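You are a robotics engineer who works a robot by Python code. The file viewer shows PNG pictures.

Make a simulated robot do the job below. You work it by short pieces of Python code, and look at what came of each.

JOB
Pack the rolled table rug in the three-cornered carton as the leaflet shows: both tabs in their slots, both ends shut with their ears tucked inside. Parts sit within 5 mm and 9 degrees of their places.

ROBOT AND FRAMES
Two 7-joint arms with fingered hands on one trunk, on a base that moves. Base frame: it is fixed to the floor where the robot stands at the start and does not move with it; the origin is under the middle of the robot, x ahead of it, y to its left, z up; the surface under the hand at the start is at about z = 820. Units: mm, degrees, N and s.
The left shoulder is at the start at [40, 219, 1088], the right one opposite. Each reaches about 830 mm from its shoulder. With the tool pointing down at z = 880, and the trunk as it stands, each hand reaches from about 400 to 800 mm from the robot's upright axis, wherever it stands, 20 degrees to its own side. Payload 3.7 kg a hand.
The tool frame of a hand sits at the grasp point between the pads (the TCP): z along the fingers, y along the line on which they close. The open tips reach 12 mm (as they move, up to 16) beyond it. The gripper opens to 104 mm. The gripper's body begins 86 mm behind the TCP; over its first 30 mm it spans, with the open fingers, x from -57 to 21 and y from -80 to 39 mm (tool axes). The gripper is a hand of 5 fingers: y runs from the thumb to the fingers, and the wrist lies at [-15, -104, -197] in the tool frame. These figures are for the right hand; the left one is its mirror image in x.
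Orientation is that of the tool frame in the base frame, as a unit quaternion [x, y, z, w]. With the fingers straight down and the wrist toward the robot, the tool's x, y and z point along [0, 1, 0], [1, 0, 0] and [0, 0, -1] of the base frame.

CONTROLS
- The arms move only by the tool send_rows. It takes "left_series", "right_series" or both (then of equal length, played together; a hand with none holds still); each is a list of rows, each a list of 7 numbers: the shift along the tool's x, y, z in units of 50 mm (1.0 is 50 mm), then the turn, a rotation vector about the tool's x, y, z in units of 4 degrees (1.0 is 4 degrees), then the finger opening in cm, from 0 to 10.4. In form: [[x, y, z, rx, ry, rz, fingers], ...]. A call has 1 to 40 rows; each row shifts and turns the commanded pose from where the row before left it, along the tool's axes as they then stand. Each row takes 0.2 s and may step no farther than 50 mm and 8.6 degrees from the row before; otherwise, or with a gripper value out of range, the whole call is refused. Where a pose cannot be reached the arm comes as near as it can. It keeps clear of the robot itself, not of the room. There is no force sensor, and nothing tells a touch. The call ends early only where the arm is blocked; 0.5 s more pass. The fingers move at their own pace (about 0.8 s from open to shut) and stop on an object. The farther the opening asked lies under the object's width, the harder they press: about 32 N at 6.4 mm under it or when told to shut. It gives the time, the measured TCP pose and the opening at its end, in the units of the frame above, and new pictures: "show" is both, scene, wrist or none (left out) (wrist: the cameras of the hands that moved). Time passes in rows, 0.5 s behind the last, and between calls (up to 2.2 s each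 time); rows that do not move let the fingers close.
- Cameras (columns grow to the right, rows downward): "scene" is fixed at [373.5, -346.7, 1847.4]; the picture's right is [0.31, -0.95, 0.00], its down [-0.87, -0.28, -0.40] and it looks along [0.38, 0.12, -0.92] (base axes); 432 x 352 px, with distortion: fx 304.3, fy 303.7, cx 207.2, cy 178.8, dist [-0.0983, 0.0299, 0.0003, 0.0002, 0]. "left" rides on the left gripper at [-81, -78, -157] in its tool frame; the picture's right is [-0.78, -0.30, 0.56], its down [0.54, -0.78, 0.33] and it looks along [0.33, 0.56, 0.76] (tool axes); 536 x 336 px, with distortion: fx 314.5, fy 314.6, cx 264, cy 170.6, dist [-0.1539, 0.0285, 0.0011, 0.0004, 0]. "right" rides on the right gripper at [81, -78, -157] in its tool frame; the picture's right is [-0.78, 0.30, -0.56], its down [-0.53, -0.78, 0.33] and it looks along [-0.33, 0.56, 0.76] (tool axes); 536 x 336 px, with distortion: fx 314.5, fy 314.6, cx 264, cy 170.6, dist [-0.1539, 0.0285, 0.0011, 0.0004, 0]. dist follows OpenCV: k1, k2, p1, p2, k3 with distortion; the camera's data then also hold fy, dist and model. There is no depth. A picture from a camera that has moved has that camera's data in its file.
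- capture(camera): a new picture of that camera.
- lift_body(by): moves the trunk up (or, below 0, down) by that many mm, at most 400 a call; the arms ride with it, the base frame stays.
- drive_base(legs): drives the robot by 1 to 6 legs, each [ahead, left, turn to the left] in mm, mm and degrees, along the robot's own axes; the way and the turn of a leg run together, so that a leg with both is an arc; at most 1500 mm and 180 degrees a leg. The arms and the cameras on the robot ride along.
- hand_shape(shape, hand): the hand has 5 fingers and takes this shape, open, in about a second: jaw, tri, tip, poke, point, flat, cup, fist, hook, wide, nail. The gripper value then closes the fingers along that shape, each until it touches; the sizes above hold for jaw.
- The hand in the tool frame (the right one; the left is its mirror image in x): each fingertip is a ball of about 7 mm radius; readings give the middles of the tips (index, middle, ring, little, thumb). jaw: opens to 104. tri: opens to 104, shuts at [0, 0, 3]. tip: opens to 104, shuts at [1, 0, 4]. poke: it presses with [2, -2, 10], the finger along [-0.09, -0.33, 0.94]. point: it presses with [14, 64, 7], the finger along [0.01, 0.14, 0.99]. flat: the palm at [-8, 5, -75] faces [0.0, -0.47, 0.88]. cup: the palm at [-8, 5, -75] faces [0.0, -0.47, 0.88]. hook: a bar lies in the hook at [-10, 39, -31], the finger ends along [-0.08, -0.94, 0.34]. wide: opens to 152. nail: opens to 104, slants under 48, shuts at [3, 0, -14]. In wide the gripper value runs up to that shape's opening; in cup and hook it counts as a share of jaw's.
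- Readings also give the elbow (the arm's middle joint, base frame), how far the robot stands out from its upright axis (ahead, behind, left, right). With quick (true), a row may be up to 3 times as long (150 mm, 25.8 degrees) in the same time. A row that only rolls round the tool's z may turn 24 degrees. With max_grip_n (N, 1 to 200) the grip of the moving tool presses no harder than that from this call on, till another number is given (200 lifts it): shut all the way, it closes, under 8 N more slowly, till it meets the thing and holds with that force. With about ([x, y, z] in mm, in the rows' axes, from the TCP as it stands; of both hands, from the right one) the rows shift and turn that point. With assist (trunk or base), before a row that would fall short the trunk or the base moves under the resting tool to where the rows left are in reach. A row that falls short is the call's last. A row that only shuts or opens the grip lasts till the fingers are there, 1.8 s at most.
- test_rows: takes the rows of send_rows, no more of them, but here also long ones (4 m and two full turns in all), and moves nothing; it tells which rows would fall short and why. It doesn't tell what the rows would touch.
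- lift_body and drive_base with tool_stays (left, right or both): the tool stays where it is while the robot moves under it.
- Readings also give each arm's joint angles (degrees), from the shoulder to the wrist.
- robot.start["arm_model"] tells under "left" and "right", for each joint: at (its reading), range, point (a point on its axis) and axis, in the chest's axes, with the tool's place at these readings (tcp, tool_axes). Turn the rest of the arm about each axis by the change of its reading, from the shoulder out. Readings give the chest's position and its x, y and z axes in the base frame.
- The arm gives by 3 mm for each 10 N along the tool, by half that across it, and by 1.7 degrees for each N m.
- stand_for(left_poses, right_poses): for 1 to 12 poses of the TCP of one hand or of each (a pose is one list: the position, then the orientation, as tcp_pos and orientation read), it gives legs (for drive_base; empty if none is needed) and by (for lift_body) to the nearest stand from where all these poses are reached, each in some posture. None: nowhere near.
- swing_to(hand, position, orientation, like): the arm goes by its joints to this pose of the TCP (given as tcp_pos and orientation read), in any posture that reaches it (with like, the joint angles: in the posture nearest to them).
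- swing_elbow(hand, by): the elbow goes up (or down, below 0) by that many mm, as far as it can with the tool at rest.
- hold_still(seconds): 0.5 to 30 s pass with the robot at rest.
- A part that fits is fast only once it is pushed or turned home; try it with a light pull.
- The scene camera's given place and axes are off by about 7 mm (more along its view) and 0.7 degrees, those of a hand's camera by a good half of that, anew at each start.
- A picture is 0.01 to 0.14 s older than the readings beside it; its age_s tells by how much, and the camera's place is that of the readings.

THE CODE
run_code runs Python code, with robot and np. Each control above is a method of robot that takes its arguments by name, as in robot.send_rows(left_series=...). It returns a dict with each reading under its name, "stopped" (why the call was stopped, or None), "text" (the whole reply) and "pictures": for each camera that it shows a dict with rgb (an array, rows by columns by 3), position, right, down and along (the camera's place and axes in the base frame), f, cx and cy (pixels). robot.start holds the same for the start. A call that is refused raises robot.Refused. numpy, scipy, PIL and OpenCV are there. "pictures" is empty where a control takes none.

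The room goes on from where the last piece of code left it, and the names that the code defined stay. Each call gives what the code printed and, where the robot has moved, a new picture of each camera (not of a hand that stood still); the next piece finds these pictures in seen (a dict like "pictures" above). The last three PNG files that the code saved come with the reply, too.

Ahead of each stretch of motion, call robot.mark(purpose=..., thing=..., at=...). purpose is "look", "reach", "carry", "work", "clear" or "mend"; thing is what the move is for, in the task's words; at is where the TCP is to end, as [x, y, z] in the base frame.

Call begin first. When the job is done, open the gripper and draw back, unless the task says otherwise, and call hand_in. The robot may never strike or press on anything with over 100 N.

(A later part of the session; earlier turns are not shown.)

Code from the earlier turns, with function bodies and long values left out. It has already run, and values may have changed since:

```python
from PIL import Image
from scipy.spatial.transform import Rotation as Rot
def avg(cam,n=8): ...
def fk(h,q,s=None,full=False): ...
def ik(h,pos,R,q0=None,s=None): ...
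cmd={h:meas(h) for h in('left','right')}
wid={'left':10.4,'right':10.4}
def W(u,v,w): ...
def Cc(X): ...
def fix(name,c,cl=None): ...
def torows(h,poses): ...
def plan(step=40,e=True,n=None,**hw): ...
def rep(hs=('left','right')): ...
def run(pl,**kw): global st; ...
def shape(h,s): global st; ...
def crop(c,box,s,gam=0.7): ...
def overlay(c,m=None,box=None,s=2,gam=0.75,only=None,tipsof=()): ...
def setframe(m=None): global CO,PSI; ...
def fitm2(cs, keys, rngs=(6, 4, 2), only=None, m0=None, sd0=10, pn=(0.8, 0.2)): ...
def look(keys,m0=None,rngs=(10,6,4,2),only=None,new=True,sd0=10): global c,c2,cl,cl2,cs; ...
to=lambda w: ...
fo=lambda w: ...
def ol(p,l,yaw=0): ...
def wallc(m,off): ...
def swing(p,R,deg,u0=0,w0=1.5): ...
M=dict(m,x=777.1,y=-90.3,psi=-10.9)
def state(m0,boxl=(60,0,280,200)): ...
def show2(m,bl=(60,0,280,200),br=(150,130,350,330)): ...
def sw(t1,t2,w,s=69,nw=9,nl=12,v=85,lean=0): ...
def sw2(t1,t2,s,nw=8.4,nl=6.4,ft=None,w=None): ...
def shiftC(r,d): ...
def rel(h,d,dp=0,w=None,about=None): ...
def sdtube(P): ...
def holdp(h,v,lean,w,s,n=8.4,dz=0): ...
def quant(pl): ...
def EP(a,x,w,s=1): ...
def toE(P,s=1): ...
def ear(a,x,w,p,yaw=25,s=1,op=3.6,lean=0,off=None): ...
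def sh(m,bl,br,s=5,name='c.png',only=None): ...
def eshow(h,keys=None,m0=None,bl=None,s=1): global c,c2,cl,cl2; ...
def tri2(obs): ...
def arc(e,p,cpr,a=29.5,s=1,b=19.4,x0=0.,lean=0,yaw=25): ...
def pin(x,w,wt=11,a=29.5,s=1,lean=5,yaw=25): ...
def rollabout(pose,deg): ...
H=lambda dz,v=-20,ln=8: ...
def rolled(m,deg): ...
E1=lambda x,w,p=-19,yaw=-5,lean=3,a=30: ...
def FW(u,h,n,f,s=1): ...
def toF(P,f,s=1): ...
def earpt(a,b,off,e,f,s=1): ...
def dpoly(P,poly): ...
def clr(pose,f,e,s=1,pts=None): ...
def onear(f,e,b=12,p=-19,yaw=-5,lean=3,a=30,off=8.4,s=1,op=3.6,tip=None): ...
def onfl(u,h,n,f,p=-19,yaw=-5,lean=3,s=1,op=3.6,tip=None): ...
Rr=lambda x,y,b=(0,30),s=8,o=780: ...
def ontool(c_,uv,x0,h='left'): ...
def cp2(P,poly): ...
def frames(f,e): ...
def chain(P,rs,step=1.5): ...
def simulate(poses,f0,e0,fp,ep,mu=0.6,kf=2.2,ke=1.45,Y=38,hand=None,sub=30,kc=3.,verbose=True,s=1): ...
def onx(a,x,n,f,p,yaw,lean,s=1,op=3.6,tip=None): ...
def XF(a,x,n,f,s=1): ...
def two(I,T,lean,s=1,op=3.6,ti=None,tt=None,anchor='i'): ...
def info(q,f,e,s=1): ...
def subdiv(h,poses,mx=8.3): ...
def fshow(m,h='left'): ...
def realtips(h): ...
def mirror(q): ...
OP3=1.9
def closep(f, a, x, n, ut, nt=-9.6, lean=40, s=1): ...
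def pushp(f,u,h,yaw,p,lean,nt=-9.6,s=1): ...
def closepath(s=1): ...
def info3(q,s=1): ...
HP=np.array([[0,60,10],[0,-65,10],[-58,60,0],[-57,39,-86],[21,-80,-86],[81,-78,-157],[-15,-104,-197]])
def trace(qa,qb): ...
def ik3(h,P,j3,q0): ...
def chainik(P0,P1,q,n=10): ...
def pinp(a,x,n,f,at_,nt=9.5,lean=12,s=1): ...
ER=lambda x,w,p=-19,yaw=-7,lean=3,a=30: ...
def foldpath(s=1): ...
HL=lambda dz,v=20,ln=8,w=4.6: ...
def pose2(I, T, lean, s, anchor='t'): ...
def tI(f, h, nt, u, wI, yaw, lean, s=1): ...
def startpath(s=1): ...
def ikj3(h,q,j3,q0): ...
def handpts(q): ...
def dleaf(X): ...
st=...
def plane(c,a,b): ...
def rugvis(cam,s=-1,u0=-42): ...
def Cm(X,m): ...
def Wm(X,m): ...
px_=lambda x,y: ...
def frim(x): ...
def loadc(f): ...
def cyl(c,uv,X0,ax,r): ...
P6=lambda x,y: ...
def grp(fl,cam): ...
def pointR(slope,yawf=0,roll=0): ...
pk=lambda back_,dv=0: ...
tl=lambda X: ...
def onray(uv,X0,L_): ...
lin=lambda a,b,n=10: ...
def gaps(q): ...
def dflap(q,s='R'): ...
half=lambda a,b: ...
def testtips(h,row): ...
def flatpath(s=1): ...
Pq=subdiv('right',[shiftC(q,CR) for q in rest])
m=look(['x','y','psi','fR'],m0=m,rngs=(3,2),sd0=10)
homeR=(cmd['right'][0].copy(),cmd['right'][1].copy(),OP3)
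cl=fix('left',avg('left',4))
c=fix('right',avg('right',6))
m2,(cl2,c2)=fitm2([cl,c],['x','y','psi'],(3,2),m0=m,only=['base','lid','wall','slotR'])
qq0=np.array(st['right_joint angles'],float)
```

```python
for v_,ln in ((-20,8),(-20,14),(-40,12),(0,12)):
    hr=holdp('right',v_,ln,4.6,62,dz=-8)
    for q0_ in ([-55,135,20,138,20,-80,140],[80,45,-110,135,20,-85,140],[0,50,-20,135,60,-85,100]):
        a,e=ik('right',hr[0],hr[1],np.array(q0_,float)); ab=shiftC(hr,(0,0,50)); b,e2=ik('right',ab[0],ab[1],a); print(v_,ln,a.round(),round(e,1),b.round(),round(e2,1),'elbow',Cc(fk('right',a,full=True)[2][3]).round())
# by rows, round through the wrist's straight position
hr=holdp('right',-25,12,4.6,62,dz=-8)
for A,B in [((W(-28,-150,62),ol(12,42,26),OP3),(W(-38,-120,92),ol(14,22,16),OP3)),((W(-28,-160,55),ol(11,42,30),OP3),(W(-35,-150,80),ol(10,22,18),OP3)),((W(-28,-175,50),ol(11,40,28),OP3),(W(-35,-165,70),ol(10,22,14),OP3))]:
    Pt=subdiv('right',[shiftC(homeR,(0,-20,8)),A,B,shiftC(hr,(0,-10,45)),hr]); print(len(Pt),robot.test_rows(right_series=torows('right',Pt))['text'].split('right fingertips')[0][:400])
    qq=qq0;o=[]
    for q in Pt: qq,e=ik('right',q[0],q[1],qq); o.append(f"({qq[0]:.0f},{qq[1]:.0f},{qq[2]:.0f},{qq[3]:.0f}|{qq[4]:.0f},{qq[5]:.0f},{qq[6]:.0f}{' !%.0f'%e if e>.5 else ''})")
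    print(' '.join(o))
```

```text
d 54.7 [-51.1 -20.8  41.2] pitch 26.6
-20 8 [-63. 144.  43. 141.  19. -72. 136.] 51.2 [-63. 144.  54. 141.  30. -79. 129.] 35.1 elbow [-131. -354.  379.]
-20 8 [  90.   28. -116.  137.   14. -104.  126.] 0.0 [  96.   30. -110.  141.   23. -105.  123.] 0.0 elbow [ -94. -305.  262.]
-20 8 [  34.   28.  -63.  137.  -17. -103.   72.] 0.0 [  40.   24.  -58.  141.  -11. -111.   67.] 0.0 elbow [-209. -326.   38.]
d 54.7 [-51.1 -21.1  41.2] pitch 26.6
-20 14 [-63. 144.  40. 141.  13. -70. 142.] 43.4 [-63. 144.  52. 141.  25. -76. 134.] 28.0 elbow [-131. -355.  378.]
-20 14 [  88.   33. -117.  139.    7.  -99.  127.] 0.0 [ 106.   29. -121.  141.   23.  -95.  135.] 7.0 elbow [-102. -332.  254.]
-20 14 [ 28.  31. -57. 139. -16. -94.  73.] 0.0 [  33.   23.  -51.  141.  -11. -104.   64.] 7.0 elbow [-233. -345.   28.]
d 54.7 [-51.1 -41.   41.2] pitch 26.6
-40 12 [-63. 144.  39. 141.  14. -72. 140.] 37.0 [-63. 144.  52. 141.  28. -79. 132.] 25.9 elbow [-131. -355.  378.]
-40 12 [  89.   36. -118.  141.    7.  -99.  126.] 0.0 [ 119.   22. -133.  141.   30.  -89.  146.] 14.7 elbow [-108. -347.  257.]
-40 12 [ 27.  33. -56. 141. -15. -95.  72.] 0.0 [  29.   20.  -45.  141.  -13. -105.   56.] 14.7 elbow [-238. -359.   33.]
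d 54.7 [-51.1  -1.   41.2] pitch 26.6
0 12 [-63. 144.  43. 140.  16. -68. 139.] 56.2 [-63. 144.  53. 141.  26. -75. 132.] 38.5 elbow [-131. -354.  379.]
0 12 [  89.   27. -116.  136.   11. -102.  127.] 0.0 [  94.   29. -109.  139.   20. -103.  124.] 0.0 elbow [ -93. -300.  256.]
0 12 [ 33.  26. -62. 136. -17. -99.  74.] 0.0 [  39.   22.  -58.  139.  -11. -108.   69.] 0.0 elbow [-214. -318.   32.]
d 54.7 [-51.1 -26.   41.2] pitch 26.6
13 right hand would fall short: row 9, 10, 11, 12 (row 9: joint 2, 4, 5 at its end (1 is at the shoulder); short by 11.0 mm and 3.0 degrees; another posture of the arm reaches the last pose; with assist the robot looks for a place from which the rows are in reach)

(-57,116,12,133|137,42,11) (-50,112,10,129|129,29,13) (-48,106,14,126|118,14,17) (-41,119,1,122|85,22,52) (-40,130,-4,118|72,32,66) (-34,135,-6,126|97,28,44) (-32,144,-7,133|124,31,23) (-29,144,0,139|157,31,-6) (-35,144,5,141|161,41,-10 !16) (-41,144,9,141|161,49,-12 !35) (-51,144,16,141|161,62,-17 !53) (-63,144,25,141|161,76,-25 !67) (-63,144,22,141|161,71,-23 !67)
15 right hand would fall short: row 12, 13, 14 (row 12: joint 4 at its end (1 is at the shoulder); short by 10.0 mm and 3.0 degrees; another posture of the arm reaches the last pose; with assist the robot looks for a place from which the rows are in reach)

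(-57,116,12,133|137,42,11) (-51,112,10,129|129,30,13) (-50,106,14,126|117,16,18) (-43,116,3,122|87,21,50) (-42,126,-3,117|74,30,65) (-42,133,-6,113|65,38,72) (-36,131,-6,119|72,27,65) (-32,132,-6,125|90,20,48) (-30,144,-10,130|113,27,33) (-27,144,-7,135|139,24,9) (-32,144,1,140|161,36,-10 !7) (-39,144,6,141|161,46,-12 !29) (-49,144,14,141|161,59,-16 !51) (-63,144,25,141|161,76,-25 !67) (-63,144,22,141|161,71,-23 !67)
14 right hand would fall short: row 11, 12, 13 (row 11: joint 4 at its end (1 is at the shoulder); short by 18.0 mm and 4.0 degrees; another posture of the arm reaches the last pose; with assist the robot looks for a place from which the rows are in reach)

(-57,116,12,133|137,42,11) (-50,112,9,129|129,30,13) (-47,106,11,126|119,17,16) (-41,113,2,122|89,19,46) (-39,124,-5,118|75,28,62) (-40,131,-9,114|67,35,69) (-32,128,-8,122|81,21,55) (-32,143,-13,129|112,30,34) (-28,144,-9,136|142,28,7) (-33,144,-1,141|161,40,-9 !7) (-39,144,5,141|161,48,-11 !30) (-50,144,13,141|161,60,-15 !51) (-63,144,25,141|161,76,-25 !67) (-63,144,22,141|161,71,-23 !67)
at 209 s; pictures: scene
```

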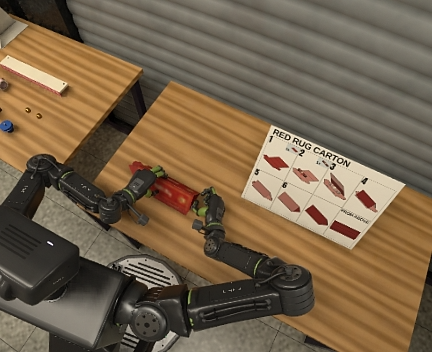

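```python
hr=holdp('right',0,8,4.6,62,dz=0)
def tracefull(qa,qb,n=11,pr=True):
    res=[]
    for t in np.linspace(0,1,n):
        p,R,pts=fk('right',qa+(qb-qa)*t,full=True); X=Cc(p+HP@R.T); arm=np.vstack([lin(Cc(pts[3]),Cc(pts[5]),6)])
        dt=np.abs(sdtube(X[:6])).min()
        res.append((X[:,2].min(),dleaf(np.vstack([X,arm])),dt))
        if pr: print(round(t,1),'tcp',Cc(p).round(0),'min w',X[:,2].min().round(0),'leaf',round(res[-1][1]),'tube',round(dt),'cam',X[5].round(0),'wrist',X[6].round(),'elbow',Cc(pts[3]).round(0))
    return np.min(res,0).round()
for nmA,A in {'out':shiftC(homeR,(0,-45,35)),'mid':(W(-35,-165,70),ol(11,42,22),OP3)}.items():
    qa,e=ik('right',A[0],A[1],qq0)
    for dz in (60,):
        B=shiftC(hr,(0,-10,dz))
        for like in ([90,28,-112,138,18,-105,124],[60,22,-82,138,0,-110,95]):
            qb,e2=ik('right',B[0],B[1],np.array(like,float)); print(nmA,qa.round(),qb.round(),round(e2,1)); tracefull(qa,qb)
```

```text
d 54.7 [-51.1  -0.8  49.2] pitch 26.6
out [-38. 114.  -3. 134. 134.  36.  15.] [  96.   29. -105.  140.   26. -106.  120.] 0.0
0.0 tcp [ -24. -155.   69.] min w 33.0 leaf 55 tube 36 cam [-138. -221.  211.] wrist [-165. -307.  153.] elbow [-255. -497.  358.]
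0.1 tcp [ -57. -149.   74.] min w 27.0 leaf 81 tube 47 cam [-146. -240.  219.] wrist [-173. -322.  155.] elbow [-294. -521.  334.]
0.2 tcp [ -94. -130.   70.] min w 14.0 leaf 102 tube 4 cam [-153. -241.  217.] wrist [-178. -321.  150.] elbow [-318. -534.  295.]
0.3 tcp [-131. -102.   61.] min w -3.0 leaf 130 tube 8 cam [-156. -222.  210.] wrist [-179. -304.  144.] elbow [-324. -536.  250.]
0.4 tcp [-164.  -71.   47.] min w -21.0 leaf 166 tube 36 cam [-159. -186.  203.] wrist [-175. -273.  142.] elbow [-310. -526.  207.]
0.5 tcp [-189.  -44.   31.] min w -38.0 leaf 197 tube 30 cam [-164. -138.  198.] wrist [-170. -233.  149.] elbow [-279. -505.  174.]
0.6 tcp [-197.  -25.   14.] min w -50.0 leaf 214 tube 30 cam [-173.  -86.  196.] wrist [-169. -188.  164.] elbow [-235. -474.  158.]
0.7 tcp [-183.  -15.    3.] min w -49.0 leaf 216 tube 25 cam [-183.  -38.  195.] wrist [-176. -144.  185.] elbow [-188. -437.  163.]
0.8 tcp [-148.  -12.    9.] min w -23.0 leaf 214 tube 15 cam [-191.    2.  196.] wrist [-190. -105.  207.] elbow [-144. -395.  190.]
0.9 tcp [-98. -11.  42.] min w 27.0 leaf 204 tube 11 cam [-194.   30.  204.] wrist [-210.  -74.  225.] elbow [-111. -350.  237.]
1.0 tcp [-51. -11. 109.] min w 71.0 leaf 202 tube 51 cam [-196.   48.  223.] wrist [-231.  -53.  235.] elbow [ -95. -306.  297.]
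out [-38. 114.  -3. 134. 134.  36.  15.] [  81.   31.  -91.  140.   18. -112.  106.] 0.0
0.0 tcp [ -24. -155.   69.] min w 33.0 leaf 55 tube 36 cam [-138. -221.  211.] wrist [-165. -307.  153.] elbow [-255. -497.  358.]
0.1 tcp [ -61. -146.   71.] min w 26.0 leaf 84 tube 40 cam [-150. -236.  217.] wrist [-172. -320.  154.] elbow [-292. -520.  334.]
0.2 tcp [-100. -129.   64.] min w 11.0 leaf 103 tube 11 cam [-160. -235.  213.] wrist [-178. -320.  150.] elbow [-316. -534.  297.]
0.3 tcp [-137. -108.   49.] min w -10.0 leaf 128 tube 14 cam [-167. -218.  204.] wrist [-179. -305.  144.] elbow [-325. -537.  253.]
0.4 tcp [-167.  -85.   30.] min w -31.0 leaf 156 tube 33 cam [-173. -186.  194.] wrist [-177. -279.  141.] elbow [-316. -528.  209.]
0.5 tcp [-184.  -65.   10.] min w -51.0 leaf 178 tube 32 cam [-178. -144.  186.] wrist [-173. -243.  145.] elbow [-292. -510.  172.]
0.6 tcp [-183.  -50.   -7.] min w -62.0 leaf 188 tube 15 cam [-183.  -97.  180.] wrist [-171. -201.  157.] elbow [-256. -482.  148.]
0.7 tcp [-163.  -38.  -12.] min w -55.0 leaf 190 tube 8 cam [-187.  -51.  179.] wrist [-175. -158.  176.] elbow [-212. -447.  140.]
0.8 tcp [-127.  -28.    2.] min w -21.0 leaf 196 tube 9 cam [-190.  -11.  184.] wrist [-186. -117.  198.] elbow [-168. -406.  151.]
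0.9 tcp [-84. -19.  43.] min w 24.0 leaf 194 tube 3 cam [-191.   23.  198.] wrist [-206.  -81.  219.] elbow [-128. -362.  180.]
1.0 tcp [-51. -11. 109.] min w 71.0 leaf 202 tube 51 cam [-196.   48.  223.] wrist [-231.  -53.  235.] elbow [-100. -316.  225.]
mid [-38. 144. -17. 121.  87.  47.  60.] [  96.   29. -105.  140.   26. -106.  120.] 0.0
0.0 tcp [ -35. -165.   70.] min w 43.0 leaf 55 tube 55 cam [-119. -247.  223.] wrist [-100. -346.  184.] elbow [-197. -383.  459.]
0.1 tcp [ -40. -230.   62.] min w 30.0 leaf 20 tube 108 cam [-123. -286.  227.] wrist [-127. -388.  194.] elbow [-255. -444.  452.]
0.2 tcp [ -58. -262.   38.] min w -2.0 leaf 36 tube 142 cam [-128. -306.  213.] wrist [-152. -405.  182.] elbow [-303. -493.  418.]
0.3 tcp [ -77. -258.    7.] min w -42.0 leaf 58 tube 144 cam [-128. -300.  188.] wrist [-167. -396.  159.] elbow [-333. -525.  364.]
0.4 tcp [ -92. -225.  -21.] min w -76.0 leaf 91 tube 121 cam [-123. -269.  164.] wrist [-167. -363.  137.] elbow [-337. -538.  301.]
0.5 tcp [-101. -174.  -38.] min w -95.0 leaf 103 tube 94 cam [-117. -215.  150.] wrist [-160. -311.  128.] elbow [-315. -533.  243.]
0.6 tcp [-104. -121.  -39.] min w -93.0 leaf 103 tube 77 cam [-116. -150.  151.] wrist [-153. -249.  137.] elbow [-272. -510.  201.]
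0.7 tcp [-100.  -76.  -27.] min w -72.0 leaf 120 tube 62 cam [-124.  -83.  164.] wrist [-154. -186.  160.] elbow [-217. -472.  185.]
0.8 tcp [-88. -43.  -0.] min w -29.0 leaf 154 tube 19 cam [-143.  -25.  184.] wrist [-169. -129.  190.] elbow [-161. -422.  197.]
0.9 tcp [-69. -23.  44.] min w 26.0 leaf 180 tube 10 cam [-168.   19.  205.] wrist [-197.  -84.  217.] elbow [-118. -366.  237.]
1.0 tcp [-51. -11. 109.] min w 71.0 leaf 202 tube 51 cam [-196.   48.  223.] wrist [-231.  -53.  235.] elbow [ -95. -306.  297.]
mid [-38. 144. -17. 121.  87.  47.  60.] [  81.   31.  -91.  140.   18. -112.  106.] 0.0
0.0 tcp [ -35. -165.   70.] min w 43.0 leaf 55 tube 55 cam [-119. -247.  223.] wrist [-100. -346.  184.] elbow [-197. -383.  459.]
0.1 tcp [ -44. -225.   56.] min w 24.0 leaf 20 tube 98 cam [-125. -280.  222.] wrist [-125. -383.  191.] elbow [-250. -442.  450.]
0.2 tcp [ -63. -258.   29.] min w -8.0 leaf 38 tube 132 cam [-132. -296.  205.] wrist [-149. -399.  179.] elbow [-295. -490.  418.]
0.3 tcp [ -83. -260.   -4.] min w -46.0 leaf 65 tube 143 cam [-136. -290.  180.] wrist [-163. -391.  158.] elbow [-324. -522.  367.]
0.4 tcp [ -97. -237.  -33.] min w -79.0 leaf 89 tube 137 cam [-135. -261.  155.] wrist [-167. -362.  138.] elbow [-333. -537.  306.]
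0.5 tcp [-102. -198.  -52.] min w -98.0 leaf 95 tube 117 cam [-131. -214.  138.] wrist [-162. -316.  127.] elbow [-319. -535.  246.]
0.6 tcp [ -98. -151.  -55.] min w -97.0 leaf 88 tube 96 cam [-129. -155.  136.] wrist [-157. -259.  132.] elbow [-285. -515.  197.]
0.7 tcp [ -87. -106.  -41.] min w -74.0 leaf 95 tube 68 cam [-133.  -94.  146.] wrist [-157. -198.  151.] elbow [-237. -480.  168.]
0.8 tcp [-72. -67.  -8.] min w -27.0 leaf 134 tube 24 cam [-145.  -36.  168.] wrist [-168. -140.  179.] elbow [-184. -433.  163.]
0.9 tcp [-57. -35.  43.] min w 21.0 leaf 166 tube 23 cam [-166.   12.  195.] wrist [-194.  -90.  210.] elbow [-135. -377.  183.]
1.0 tcp [-51. -11. 109.] min w 71.0 leaf 202 tube 51 cam [-196.   48.  223.] wrist [-231.  -53.  235.] elbow [-100. -316.  225.]
at 209 s; pictures: none, as the robot has not moved
```

```python
def flat2(s=1,x=6.3):
    return [tI(17,78,-11.5,-43,18.5,12,24,s),tI(17,63,-9.6,-42.5,17,12,24,s),tI(21,59,-9.6,-42,20,16,26,s),tI(28,56,-9.6,-41.5,26,22,28,s),closep(35,30,14,5,54,lean=30,s=s),closep(41,31,10.5,8.5,53,lean=33,s=s),closep(45,32,x+.4,10.5,52,lean=35,s=s),
      closep(48,33,x,11,51,lean=38,s=s),closep(53,33,x,11,50,lean=40,s=s),closep(58,33,x,11,49,lean=42,s=s),closep(62,33.5,x+.2,10.5,48,lean=44,s=s),
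      pushp(66,-44,46.5,-30,12,46,s=s),pushp(71,-44,45,-22,11,48,s=s),pushp(77,-44,43.5,-13,11,50,s=s),pushp(83,-44,42,-5,11,52,s=s),pushp(88,-44,41,2,10,53,s=s),pushp(92,-44,40,7,10,54,s=s)]
cL=flat2(1)
midL=mirror((W(-32,-195,52),ol(14,24,12),4.6))
upL=rel('left',(0,2,22)); up2L=rel('left',(2,25,55))
ovL=mirror((W(-38,-130,88),ol(20,16,6),4.6))
plL=plan(step=35,left=[upL,up2L,ovL,midL])['left']; plL=subdiv('left',plL); print(len(plL),[Cc(q[0]).round().astype(int).tolist() for q in plL])
sv=cmd['left']; cmd['left']=midL[:2]; Pc=subdiv('left',cL); cmd['left']=sv
print(len(plL+Pc)); print(robot.test_rows(left_series=torows('left',(plL+Pc)[:40]))['text'][:500])
qq=np.array(st['left_joint angles'],float);o=[]
for q in plL+Pc: qq,e=ik('left',q[0],q[1],qq); o.append(f"({qq[0]:.0f},{qq[1]:.0f},{qq[2]:.0f},{qq[3]:.0f}|{qq[4]:.0f},{qq[5]:.0f},{qq[6]:.0f}{' !%.0f'%e if e>.5 else ''})")
print(' '.join(o))
```

```text
9 [[-54, 22, 53], [-54, 28, 77], [-52, 49, 94], [-47, 76, 93], [-41, 108, 91], [-37, 137, 87], [-34, 164, 75], [-33, 184, 61], [-32, 195, 52]]
28
every row is in reach
left fingertips at the last pose, as now bent (base frame): [[807.0, 8.0, 862.0], [810.0, 17.0, 848.0], [774.0, 83.0, 867.0], [774.0, 94.0, 860.0], [747.0, 17.0, 846.0]]
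(65,22,-88,128|3,-91,90) (68,23,-85,130|7,-93,88) (69,27,-82,132|12,-90,87) (69,36,-80,133|18,-78,84) (70,45,-78,131|26,-65,79) (70,53,-77,128|35,-52,72) (71,58,-79,123|47,-41,63) (72,61,-82,118|59,-34,51) (72,62,-83,115|67,-30,42) (70,59,-84,113|65,-30,44) (68,56,-85,110|62,-29,45) (65,55,-83,111|55,-29,50) (67,55,-85,109|69,-26,37) (65,53,-81,105|89,-27,14) (62,51,-75,100|104,-34,-3) (58,48,-69,94|115,-41,-18) (57,46,-67,91|120,-47,-24) (56,45,-65,89|123,-48,-26) (57,44,-66,88|124,-50,-24) (58,43,-66,87|124,-51,-22) (57,43,-66,87|125,-50,-21) (57,45,-68,91|123,-44,-14) (57,48,-71,96|119,-35,-4) (58,50,-73,99|115,-29,2) (59,51,-76,103|110,-22,10) (55,52,-75,108|84,-17,38) (43,50,-60,112|58,-24,61) (36,47,-53,115|45,-28,71)
at 209 s; pictures: scene
```

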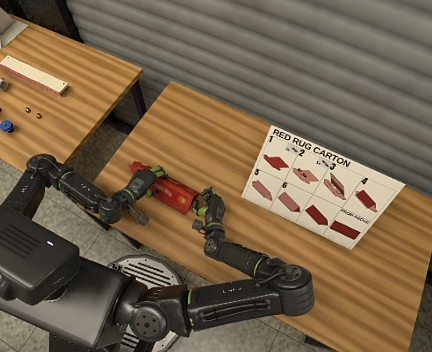

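```python
def swingcands(qa,verbose=6):
    out_=[]
    for v_ in (-190,-160,-130,-100):
      for w_ in (110,140):
        for (pt_,ln) in ((22,24),(26,14)):
            B=(W(-35,v_,w_),ol(pt_,ln,6),OP3)
            for like in ([70,80,-92,132,10,-35,100],[30,75,-50,132,10,-35,100],[100,80,-120,132,30,-35,100]):
                qb,e=ikj3('right',B,like[2],np.array(like,float))
                if e>0.5 or qb[3]>141 or abs(qb[4])>150 or qb[6]>165 or qb[1]>95: continue
                T=np.array([Cc(fk('right',qa+(qb-qa)*t)[0]) for t in np.linspace(0,1,11)]); Ln=np.linalg.norm(np.diff(T,axis=0),axis=1).sum()+np.linalg.norm(T[-1]-[-51,0,90])
                g=tracefull(qa,qb,pr=False); out_.append((round(Ln),g.tolist(),(v_,w_,pt_,ln),qb.round().tolist()))
    ok=sorted([o for o in out_ if o[1][0]>45 and o[1][1]>40 and o[1][2]>25]); 
    for o in ok[:verbose]: print(o)
    if not ok: print('none',sorted(out_,key=lambda o:-o[1][0])[:3])
    return ok
for A in [(W(-30,-175,105),ol(11,48,4),OP3),(W(-30,-175,130),ol(12,48,8),OP3)]:
    qa,e=ikj3('right',A,8,qq0); print('A',qa.round(),round(e,1),dleaf(Cc(A[0]+HP@A[1].T)).round()); print(robot.test_rows(right_series=torows('right',subdiv('right',[A])))['text'][:60]); swingcands(qa)
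```

```text
A [-15. 106. -10. 130. 152.   7.  -8.] 14.2 53.0
every row is in reach
right fingertips at the last pose, as 
none []
A [ -9. 108. -11. 127. 218.  -2. -73.] 14.4 64.0
every row is in reach
right fingertips at the last pose, as 
none []
at 209 s; pictures: scene
```

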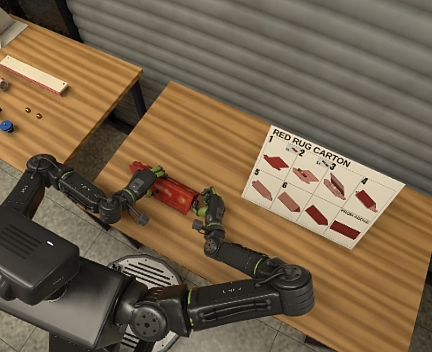

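```python
Bs=[]
for v_ in (-190,-160,-130,-100,-60):
  for w_ in (105,140):
    for (pt_,ln) in ((20,28),(26,14)):
        B=(W(-35,v_,w_),ol(pt_,ln,6),OP3)
        for like in ([70,80,-92,132,10,-35,100],[30,75,-50,132,10,-35,100],[100,70,-120,132,50,-35,80],[100,70,-120,132,110,-35,20]):
            qb,e=ik('right',B[0],B[1],np.array(like,float))
            if e<0.5 and qb[0]>15 and qb[1]<100 and qb[5]<0: Bs.append((B,qb,(v_,w_,pt_,ln)))
print(len(Bs))
def swingcands(qa,verbose=6):
    out_=[]
    for i,(B,qb,tag) in enumerate(Bs):
        T=np.array([Cc(fk('right',qa+(qb-qa)*t)[0]) for t in np.linspace(0,1,11)]); Ln=np.linalg.norm(np.diff(T,axis=0),axis=1).sum()+np.linalg.norm(T[-1]-[-51,0,90])
        g=tracefull(qa,qb,pr=False); out_.append((round(Ln),g.tolist(),tag,qb.round().tolist(),i))
    ok=sorted([o for o in out_ if o[1][0]>45 and o[1][1]>40 and o[1][2]>25]); 
    for o in ok[:verbose]: print(o)
    if not ok: print('none',sorted(out_,key=lambda o:-o[1][0])[:3])
    return ok
for A in [(W(-30,-175,105),ol(11,48,4),OP3),(W(-30,-175,130),ol(12,48,8),OP3)]:
    qa=qq0
    for q in subdiv('right',[A]): qa,e=ik('right',q[0],q[1],qa)
    print('A',qa.round(),round(e,1)); swingcands(qa)
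```

```text
4
A [-10. 110. -19. 131. 119.  12.  24.] 0.0
(291, [63.0, 53.0, 61.0], (-190, 105, 20, 28), [72.0, 96.0, -85.0, 141.0, 31.0, -30.0, 89.0], 0)
(291, [66.0, 53.0, 74.0], (-190, 105, 20, 28), [105.0, 97.0, -116.0, 141.0, 35.0, -32.0, 83.0], 2)
(294, [66.0, 53.0, 76.0], (-190, 105, 20, 28), [118.0, 98.0, -128.0, 141.0, 37.0, -34.0, 80.0], 3)
(307, [57.0, 53.0, 42.0], (-190, 105, 20, 28), [32.0, 98.0, -47.0, 141.0, 23.0, -28.0, 99.0], 1)
A [-13. 123. -19. 130.  91.  22.  58.] 0.0
(290, [67.0, 53.0, 70.0], (-190, 105, 20, 28), [32.0, 98.0, -47.0, 141.0, 23.0, -28.0, 99.0], 1)
(302, [70.0, 53.0, 87.0], (-190, 105, 20, 28), [72.0, 96.0, -85.0, 141.0, 31.0, -30.0, 89.0], 0)
(336, [70.0, 53.0, 87.0], (-190, 105, 20, 28), [105.0, 97.0, -116.0, 141.0, 35.0, -32.0, 83.0], 2)
(351, [70.0, 53.0, 87.0], (-190, 105, 20, 28), [118.0, 98.0, -128.0, 141.0, 37.0, -34.0, 80.0], 3)
at 209 s; pictures: none, as the robot has not moved
```

```python
st0=st
def fake(dz,dx=0):
    s=dict(st0); s['chest position']=list(np.array(st0['chest position'])+[dx,0,dz]); return s
hr=holdp('right',-10,10,4.6,62,dz=-8)
for dz,dx in ((90,0),(140,0),(0,-80)):
    s_=fake(dz,dx); print('trunk',dz,dx)
    for q0_ in ([-55,135,20,130,20,-80,140],[-55,135,20,130,160,70,-10],[80,45,-110,130,20,-85,140],[80,45,-110,130,160,85,-60]):
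        a,e=ik('right',hr[0],hr[1],np.array(q0_,float),s_); print('  ',a.round(),round(e,1),'elbow',Cc(fk('right',a,s_,full=True)[2][3]).round())
    qq=np.array(st['left_joint angles'],float);o=[]
    for q in plL+Pc:
        qq,e=ik('left',q[0],q[1],qq,s_); o.append(f"({qq[0]:.0f},{qq[1]:.0f},{qq[2]:.0f},{qq[3]:.0f}|{qq[4]:.0f},{qq[5]:.0f},{qq[6]:.0f}{' !%.0f'%e if e>.5 else ''})")
    print('  left',' '.join(o[8::3]+o[-1:]))
```

```text
d 54.7 [-51.1 -10.9  41.2] pitch 26.6
trunk 90 0
   [-63. 144.  30. 135.   6. -55. 145.] 96.2 elbow [-131. -357.  465.]
   [-63. 144.  19. 134. 161.  55. -20.] 104.4 elbow [-131. -360.  463.]
   [  78.   25. -124.  127.   -1. -100.  131.] 0.0 elbow [-100. -292.  289.]
   [ 44.  34. -89. 127. 161.  94. -81.] 0.0 elbow [-182. -349.  167.]
  left (81,57,-111,108|35,-12,74) (69,50,-103,102|27,-14,77) (88,40,-130,91|29,16,85) (88,34,-134,79|25,38,90) (88,32,-136,77|26,41,97) (83,40,-125,89|37,22,91) (48,48,-81,101|34,-6,83) (37,47,-68,104|26,-12,86)
trunk 140 0
   [-63. 144.  25. 132.   1. -48. 149.] 125.5 elbow [-131. -359.  514.]
   [-63. 144.  17. 131. 161.  48. -18.] 130.0 elbow [-132. -361.  513.]
   [  72.   24. -127.  119.   -6.  -97.  134.] 0.0 elbow [-107. -285.  308.]
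   [  52.   32. -104.  119.  161.   92.  -67.] 0.0 elbow [-160. -336.  236.]
  left (73,54,-110,102|13,-9,92) (63,46,-104,94|9,-10,92) (74,40,-117,83|8,16,96) (73,35,-118,70|7,38,97) (74,33,-120,68|9,41,104) (68,40,-111,81|17,22,102) (43,45,-81,93|19,-0,94) (34,43,-70,96|15,-5,93)
trunk 0 -80
   [-63. 144.  43. 127.  18. -58. 133.] 57.5 elbow [-209. -370.  379.]
   [-63. 144.  27. 127. 161.  56. -22.] 82.9 elbow [-209. -374.  375.]
   [  91.   30. -114.  123.   15.  -87.  121.] 0.0 elbow [-174. -328.  271.]
   [  22.   11.  -38.  123.  161.   84. -131.] 0.0 elbow [-340. -266.  -13.]
  left (74,51,-81,96|84,-31,23) (69,46,-83,92|76,-28,28) (63,39,-68,78|110,-44,-16) (61,32,-61,64|124,-60,-34) (62,30,-62,61|125,-63,-29) (59,38,-65,77|120,-41,-8) (59,44,-74,93|86,-17,39) (51,43,-65,97|64,-21,57)
at 209 s; pictures: none, as the robot has not moved
```

```python
def mkBs():
    Bs=[]
    for v_ in (-190,-150,-110,-60,-15):
      for w_ in (110,145,180):
        for (pt_,ln) in ((20,28),(26,12)):
            B=(W(-45,v_,w_),ol(pt_,ln,3),OP3)
            for like in ([70,70,-92,128,10,-45,100],[30,65,-50,128,10,-45,100],[100,60,-120,128,40,-55,90]):
                qb,e=ik('right',B[0],B[1],np.array(like,float))
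                if e<0.5 and qb[0]>15 and qb[1]<100 and qb[5]<0 and qb[3]<140: Bs.append((B,qb,(v_,w_,pt_,ln)))
    return Bs
st=fake(0,-70)
try:
    Bs=mkBs(); print(len(Bs))
    for A in [(W(-30,-175,95),ol(11,48,4),OP3),(W(-30,-175,135),ol(12,48,8),OP3)]:
        qa=qq0; st=st0
        for q in subdiv('right',[A]): qa,e=ik('right',q[0],q[1],qa)
        for dx in (-20,-45,-70): st=fake(0,dx); qa,e=ik('right',A[0],A[1],qa)
        print('A',qa.round(),round(e,1)); swingcands(qa,8)
finally: st=st0
```

```text
90
A [-40. 112.  13. 118. 115.  10.  33.] 0.0
(306, [60.0, 49.0, 73.0], (-190, 110, 20, 28), [39.0, 83.0, -46.0, 132.0, 37.0, -39.0, 82.0], 1)
(306, [64.0, 50.0, 72.0], (-150, 145, 20, 28), [48.0, 73.0, -45.0, 134.0, 41.0, -54.0, 79.0], 25)
(306, [64.0, 50.0, 73.0], (-190, 145, 20, 28), [43.0, 83.0, -42.0, 133.0, 46.0, -43.0, 77.0], 7)
(317, [48.0, 49.0, 48.0], (-110, 145, 20, 28), [52.0, 64.0, -48.0, 134.0, 37.0, -62.0, 81.0], 43)
(324, [64.0, 50.0, 73.0], (-150, 180, 20, 28), [53.0, 72.0, -42.0, 133.0, 49.0, -59.0, 76.0], 31)
(331, [64.0, 50.0, 73.0], (-190, 180, 20, 28), [48.0, 82.0, -38.0, 132.0, 55.0, -48.0, 72.0], 13)
(333, [63.0, 46.0, 72.0], (-150, 145, 20, 28), [84.0, 78.0, -84.0, 134.0, 38.0, -47.0, 90.0], 24)
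(333, [64.0, 50.0, 60.0], (-110, 180, 20, 28), [58.0, 63.0, -46.0, 133.0, 43.0, -67.0, 79.0], 49)
A [-29. 129.  -3. 117.  88.  23.  70.] 0.0
(337, [100.0, 57.0, 89.0], (-190, 145, 20, 28), [43.0, 83.0, -42.0, 133.0, 46.0, -43.0, 77.0], 7)
(342, [86.0, 56.0, 80.0], (-150, 145, 20, 28), [48.0, 73.0, -45.0, 134.0, 41.0, -54.0, 79.0], 25)
(346, [105.0, 57.0, 89.0], (-190, 180, 20, 28), [48.0, 82.0, -38.0, 132.0, 55.0, -48.0, 72.0], 13)
(348, [71.0, 56.0, 89.0], (-190, 110, 20, 28), [39.0, 83.0, -46.0, 132.0, 37.0, -39.0, 82.0], 1)
(351, [61.0, 55.0, 64.0], (-150, 110, 20, 28), [43.0, 73.0, -47.0, 133.0, 33.0, -49.0, 83.0], 19)
(351, [105.0, 56.0, 89.0], (-150, 180, 20, 28), [53.0, 72.0, -42.0, 133.0, 49.0, -59.0, 76.0], 31)
(358, [66.0, 54.0, 69.0], (-110, 145, 20, 28), [52.0, 64.0, -48.0, 134.0, 37.0, -62.0, 81.0], 43)
(369, [88.0, 54.0, 83.0], (-110, 180, 20, 28), [58.0, 63.0, -46.0, 133.0, 43.0, -67.0, 79.0], 49)
at 209 s; pictures: none, as the robot has not moved
```

```python
A=(W(-30,-172,95),ol(11,48,4),OP3)
plR=plan(n=len(plL),right=[shiftC(homeR,(-1,-30,12)),A])['right']
print([Cc(q[0]).round().astype(int).tolist() for q in plR],[q[2] for q in plR],[q[2] for q in plL])
r=robot.test_rows(left_series=torows('left',plL),right_series=torows('right',plR)); print(r['text'][:80]); assert 'every row is in reach' in r['text']
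robot.mark(purpose='reach',thing='left end flap',at=[float(x) for x in midL[0]])
run({'left':plL,'right':plR})
m=dict(M); m.update(fL=20,eL=65)
m=look(['x','y','psi','fL','eL'],m0=m,rngs=(8,5,3,2),sd0=10)
```

```text
[[-25, -123, 36], [-25, -132, 41], [-26, -141, 47], [-26, -148, 54], [-27, -156, 63], [-28, -162, 71], [-29, -167, 81], [-30, -171, 90], [-30, -172, 95]] [1.9, 1.9, 1.9, 1.9, 1.9, 1.9, 1.9, 1.9, 1.9] [4.6, 4.6, 4.6, 4.6, 4.6, 4.6, 4.6, 4.6, 4.6]
every row is in reach
left fingertips at the last pose, as now bent (base frame)
t 211.6 stopped None
left C [-33.7 197.2  50.3] err [-1.7  2.2 -1.7] rot [-0.1 -0.2  0.4] w 46.1 q [ 72.  62. -83. 116.  66. -30.  43.]
right C [ -29.2 -172.1   94.9] err [ 0.8 -0.1 -0.1] rot [-0.  -0.   0.1] w 18.5 q [-10. 109. -19. 132. 123.  12.  19.]
[94, 221] med px 0.48 {'x': (774.4, 0.7), 'y': (-93.3, 0.7), 'psi': (-10.8, 0.1), 'fL': (23.3, 0.5), 'eL': (59.9, 1.8)}
at 212 s; pictures: scene, right, left, a.png, b.png
```

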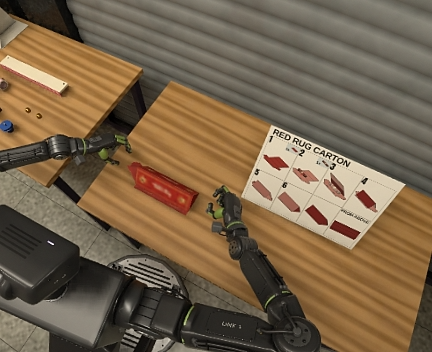

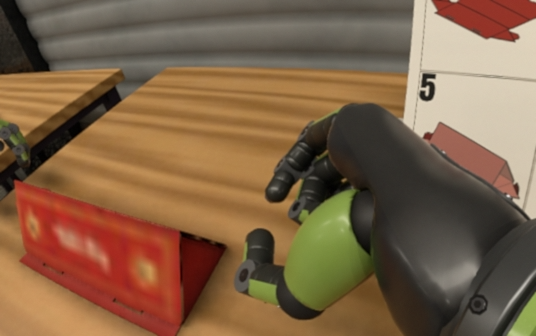

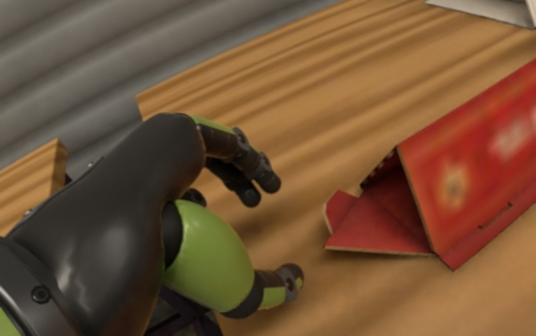

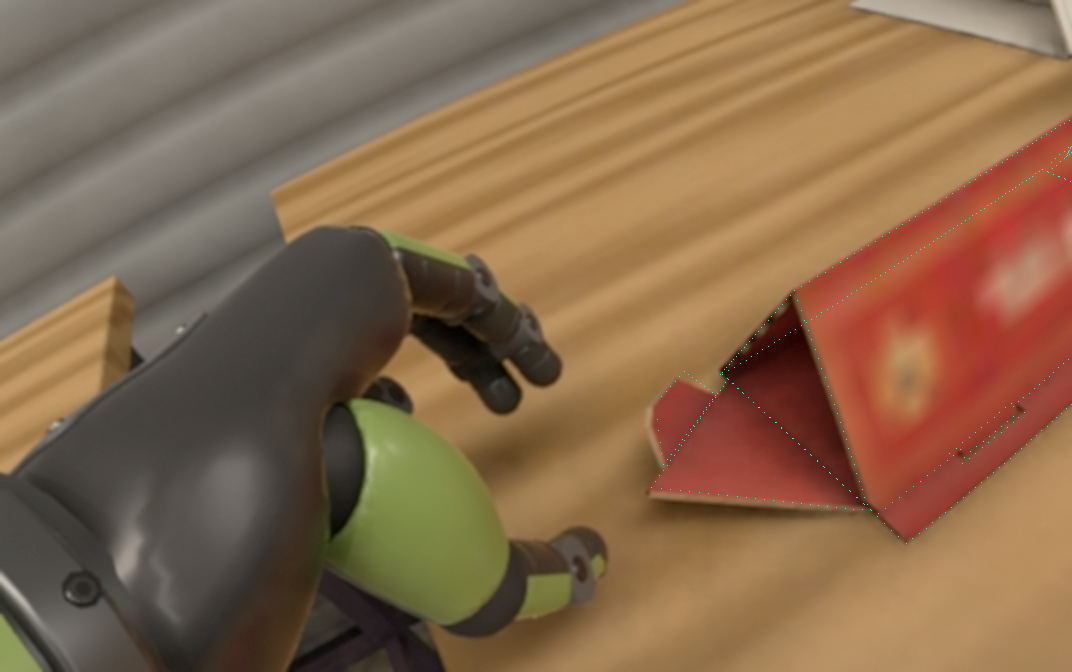

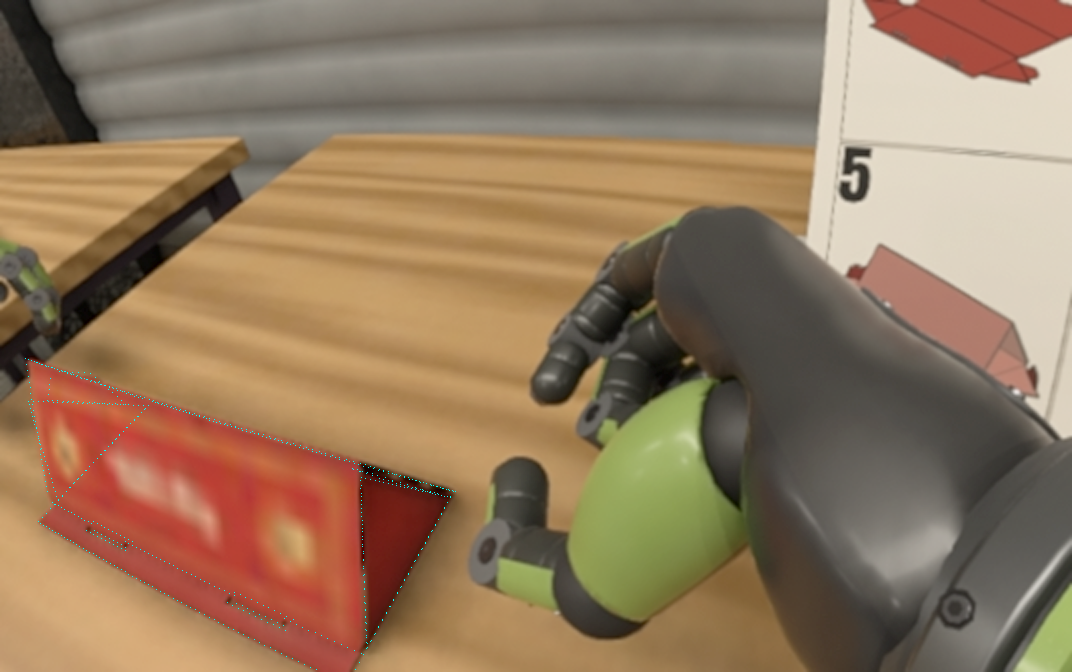

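```python
M.update(x=m['x'],y=m['y'],psi=m['psi'],fL=23.3,eL=60); setframe(M)
robot.mark(purpose='reach',thing='carton (to hold it)',at=[float(x) for x in holdp('right',0,8,4.6,62,dz=-8)[0]])
st=robot.drive_base(legs=[[-70,0,0]],tool_stays='both'); print(st['stopped'],st['robot x, y, heading']); rep()
for h in ('left','right'):
    T0_=testtips(h,[0,0,0,0,0,0,wid[h]]); print(h,((T0_-(cmd[h][0]+np.array(st[h+'_fingertips'])@cmd[h][1].T)).mean(0)).round(1))
qa=np.array(st['right_joint angles'],float); Bs=mkBs(); print(len(Bs)); ok=swingcands(qa,10)
```

```text
d 54.7 [-51.1  -0.8  41.2] pitch 26.6
None [231.1, -18.6, -0.5]
left C [-26.2 197.7  50.9] err [-0.2  2.9 -1.1] rot [-0.1 -0.2  0.2] w 46.1 q [ 76.  54. -84. 100.  81. -29.  28.]
right C [ -29.2 -171.4   95. ] err [-0.5  0.8  0. ] rot [-0.   0.1 -0.2] w 18.5 q [-39. 110.  14. 119. 124.   8.  23.]
left [ 0.8  0.7 -0.9]
right [-0.9 -0.6  0.9]
90
(299, [66.0, 51.0, 63.0], (-150, 145, 20, 28), [48.0, 74.0, -44.0, 134.0, 43.0, -53.0, 79.0], 25)
(300, [46.0, 51.0, 58.0], (-150, 110, 20, 28), [43.0, 74.0, -47.0, 134.0, 35.0, -48.0, 82.0], 19)
(301, [62.0, 51.0, 71.0], (-190, 110, 20, 28), [39.0, 84.0, -45.0, 132.0, 38.0, -38.0, 81.0], 1)
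(302, [66.0, 51.0, 71.0], (-190, 145, 20, 28), [43.0, 84.0, -42.0, 133.0, 48.0, -42.0, 76.0], 7)
(309, [51.0, 51.0, 39.0], (-110, 145, 20, 28), [52.0, 65.0, -47.0, 134.0, 38.0, -62.0, 81.0], 43)
(318, [66.0, 51.0, 71.0], (-150, 180, 20, 28), [53.0, 73.0, -41.0, 134.0, 50.0, -58.0, 75.0], 31)
(320, [66.0, 51.0, 66.0], (-150, 145, 20, 28), [84.0, 78.0, -84.0, 134.0, 40.0, -46.0, 88.0], 24)
(324, [49.0, 51.0, 38.0], (-110, 145, 20, 28), [85.0, 70.0, -85.0, 134.0, 35.0, -53.0, 95.0], 42)
(325, [66.0, 50.0, 71.0], (-190, 145, 20, 28), [82.0, 86.0, -83.0, 133.0, 46.0, -39.0, 80.0], 6)
(326, [66.0, 51.0, 51.0], (-110, 180, 20, 28), [58.0, 63.0, -45.0, 134.0, 45.0, -66.0, 79.0], 49)
at 214 s; pictures: scene
```

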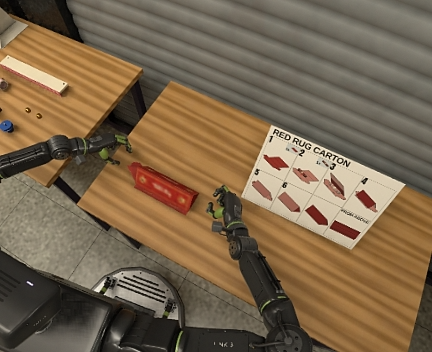

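```python
B,qb,_=Bs[25]; tracefull(qa,qb)
st=robot.swing_to(hand='right',position=[float(x) for x in B[0]],orientation=[float(x) for x in Rot.from_matrix(B[1]).as_quat()],like=[float(x) for x in qb])
cmd['right']=(B[0],B[1]); print(st['t'],st['stopped']); rep()
shape('right','tri'); shape('left','nail')
for h in ('left','right'):
    T0_=testtips(h,[0,0,0,0,0,0,wid[h]]); print(h,((T0_-(cmd[h][0]+np.array(st[h+'_fingertips'])@cmd[h][1].T)).mean(0)).round(1))
m=look(['x','y','psi','fL','eL'],m0=M,rngs=(5,3,2),sd0=10)
ml_,_=fitm2([cl],['x','y','psi','fL','eL'],(3,2),m0=m,pn=(0.05,0.02)); print(Cc(Wm((-42,113.5,0),ml_)).round(1))
mr_,_=fitm2([c],['x','y','psi'],(3,2),m0=m,pn=(0.05,0.02)); print(Cc(Wm((-42,0,0),mr_)).round(1))
```

```text
0.0 tcp [ -30. -173.   96.] min w 66.0 leaf 51 tube 71 cam [-135. -241.  244.] wrist [-146. -336.  195.] elbow [-329. -511.  346.]
0.1 tcp [ -45. -183.  102.] min w 71.0 leaf 56 tube 85 cam [-146. -252.  252.] wrist [-155. -348.  206.] elbow [-350. -522.  340.]
0.2 tcp [ -59. -191.  104.] min w 73.0 leaf 64 tube 81 cam [-156. -257.  257.] wrist [-164. -355.  213.] elbow [-368. -531.  329.]
0.3 tcp [ -71. -195.  102.] min w 71.0 leaf 71 tube 77 cam [-164. -258.  259.] wrist [-171. -357.  218.] elbow [-382. -538.  314.]
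0.4 tcp [ -79. -196.  100.] min w 69.0 leaf 76 tube 73 cam [-171. -254.  259.] wrist [-177. -355.  222.] elbow [-390. -543.  297.]
0.5 tcp [ -83. -194.   97.] min w 68.0 leaf 79 tube 70 cam [-175. -246.  259.] wrist [-181. -348.  225.] elbow [-393. -545.  278.]
0.6 tcp [ -82. -189.   97.] min w 70.0 leaf 81 tube 66 cam [-178. -234.  259.] wrist [-184. -337.  230.] elbow [-391. -544.  259.]
0.7 tcp [ -78. -182.  100.] min w 77.0 leaf 82 tube 63 cam [-178. -218.  261.] wrist [-186. -322.  235.] elbow [-383. -541.  242.]
0.8 tcp [ -69. -173.  108.] min w 87.0 leaf 84 tube 66 cam [-178. -200.  265.] wrist [-188. -305.  243.] elbow [-370. -535.  227.]
0.9 tcp [ -58. -162.  123.] min w 97.0 leaf 88 tube 78 cam [-178. -180.  273.] wrist [-190. -285.  254.] elbow [-352. -527.  217.]
1.0 tcp [ -45. -150.  145.] min w 114.0 leaf 97 tube 80 cam [-178. -159.  284.] wrist [-194. -264.  266.] elbow [-332. -517.  213.]
217.5 None
left C [-26.  197.9  50.9] err [-0.1  3.1 -1.1] rot [-0.1 -0.2  0.2] w 46.1 q [ 76.  54. -84. 100.  81. -30.  28.]
right C [ -44.1 -149.1  144.7] err [ 0.9  0.9 -0.3] rot [-0.1  0.1  0. ] w 18.5 q [ 46.  73. -41. 134.  44. -54.  77.]
95.3 [[7.8, 55.0, 4.6], [-10.9, 54.1, 4.2], [-25.0, -7.2, -55.5], [-35.9, -8.7, -61.9], [1.1, -57.5, 2.5]]
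101.0 [[-0.5, 55.6, 3.2], [8.3, -2.2, -45.0], [24.8, -7.4, -55.0], [37.2, -8.2, -62.0], [-0.1, -59.7, 2.4]]
left [ 0.7  1.1 -0.5]
right [ 0.5 -0.2 -0. ]
[99, 118] med px 0.35 {'x': (775.7, 0.8), 'y': (-94.5, 0.8), 'psi': (-10.6, 0.2), 'fL': (23.5, 0.5), 'eL': (55.1, 1.8)}
[100] med px 0.52 {'x': (775.4, 0.2), 'y': (-94.0, 0.3), 'psi': (-10.9, 0.1), 'fL': (23.0, 0.6), 'eL': (57.0, 2.1)}
[-40.7 113.1   0. ]
[116] med px 0.4 {'x': (777.3, 0.2), 'y': (-93.2, 0.2), 'psi': (-10.7, 0.1)}
[-39.2   0.5   0. ]
at 228 s; pictures: scene, right, left, a.png, b.png
```

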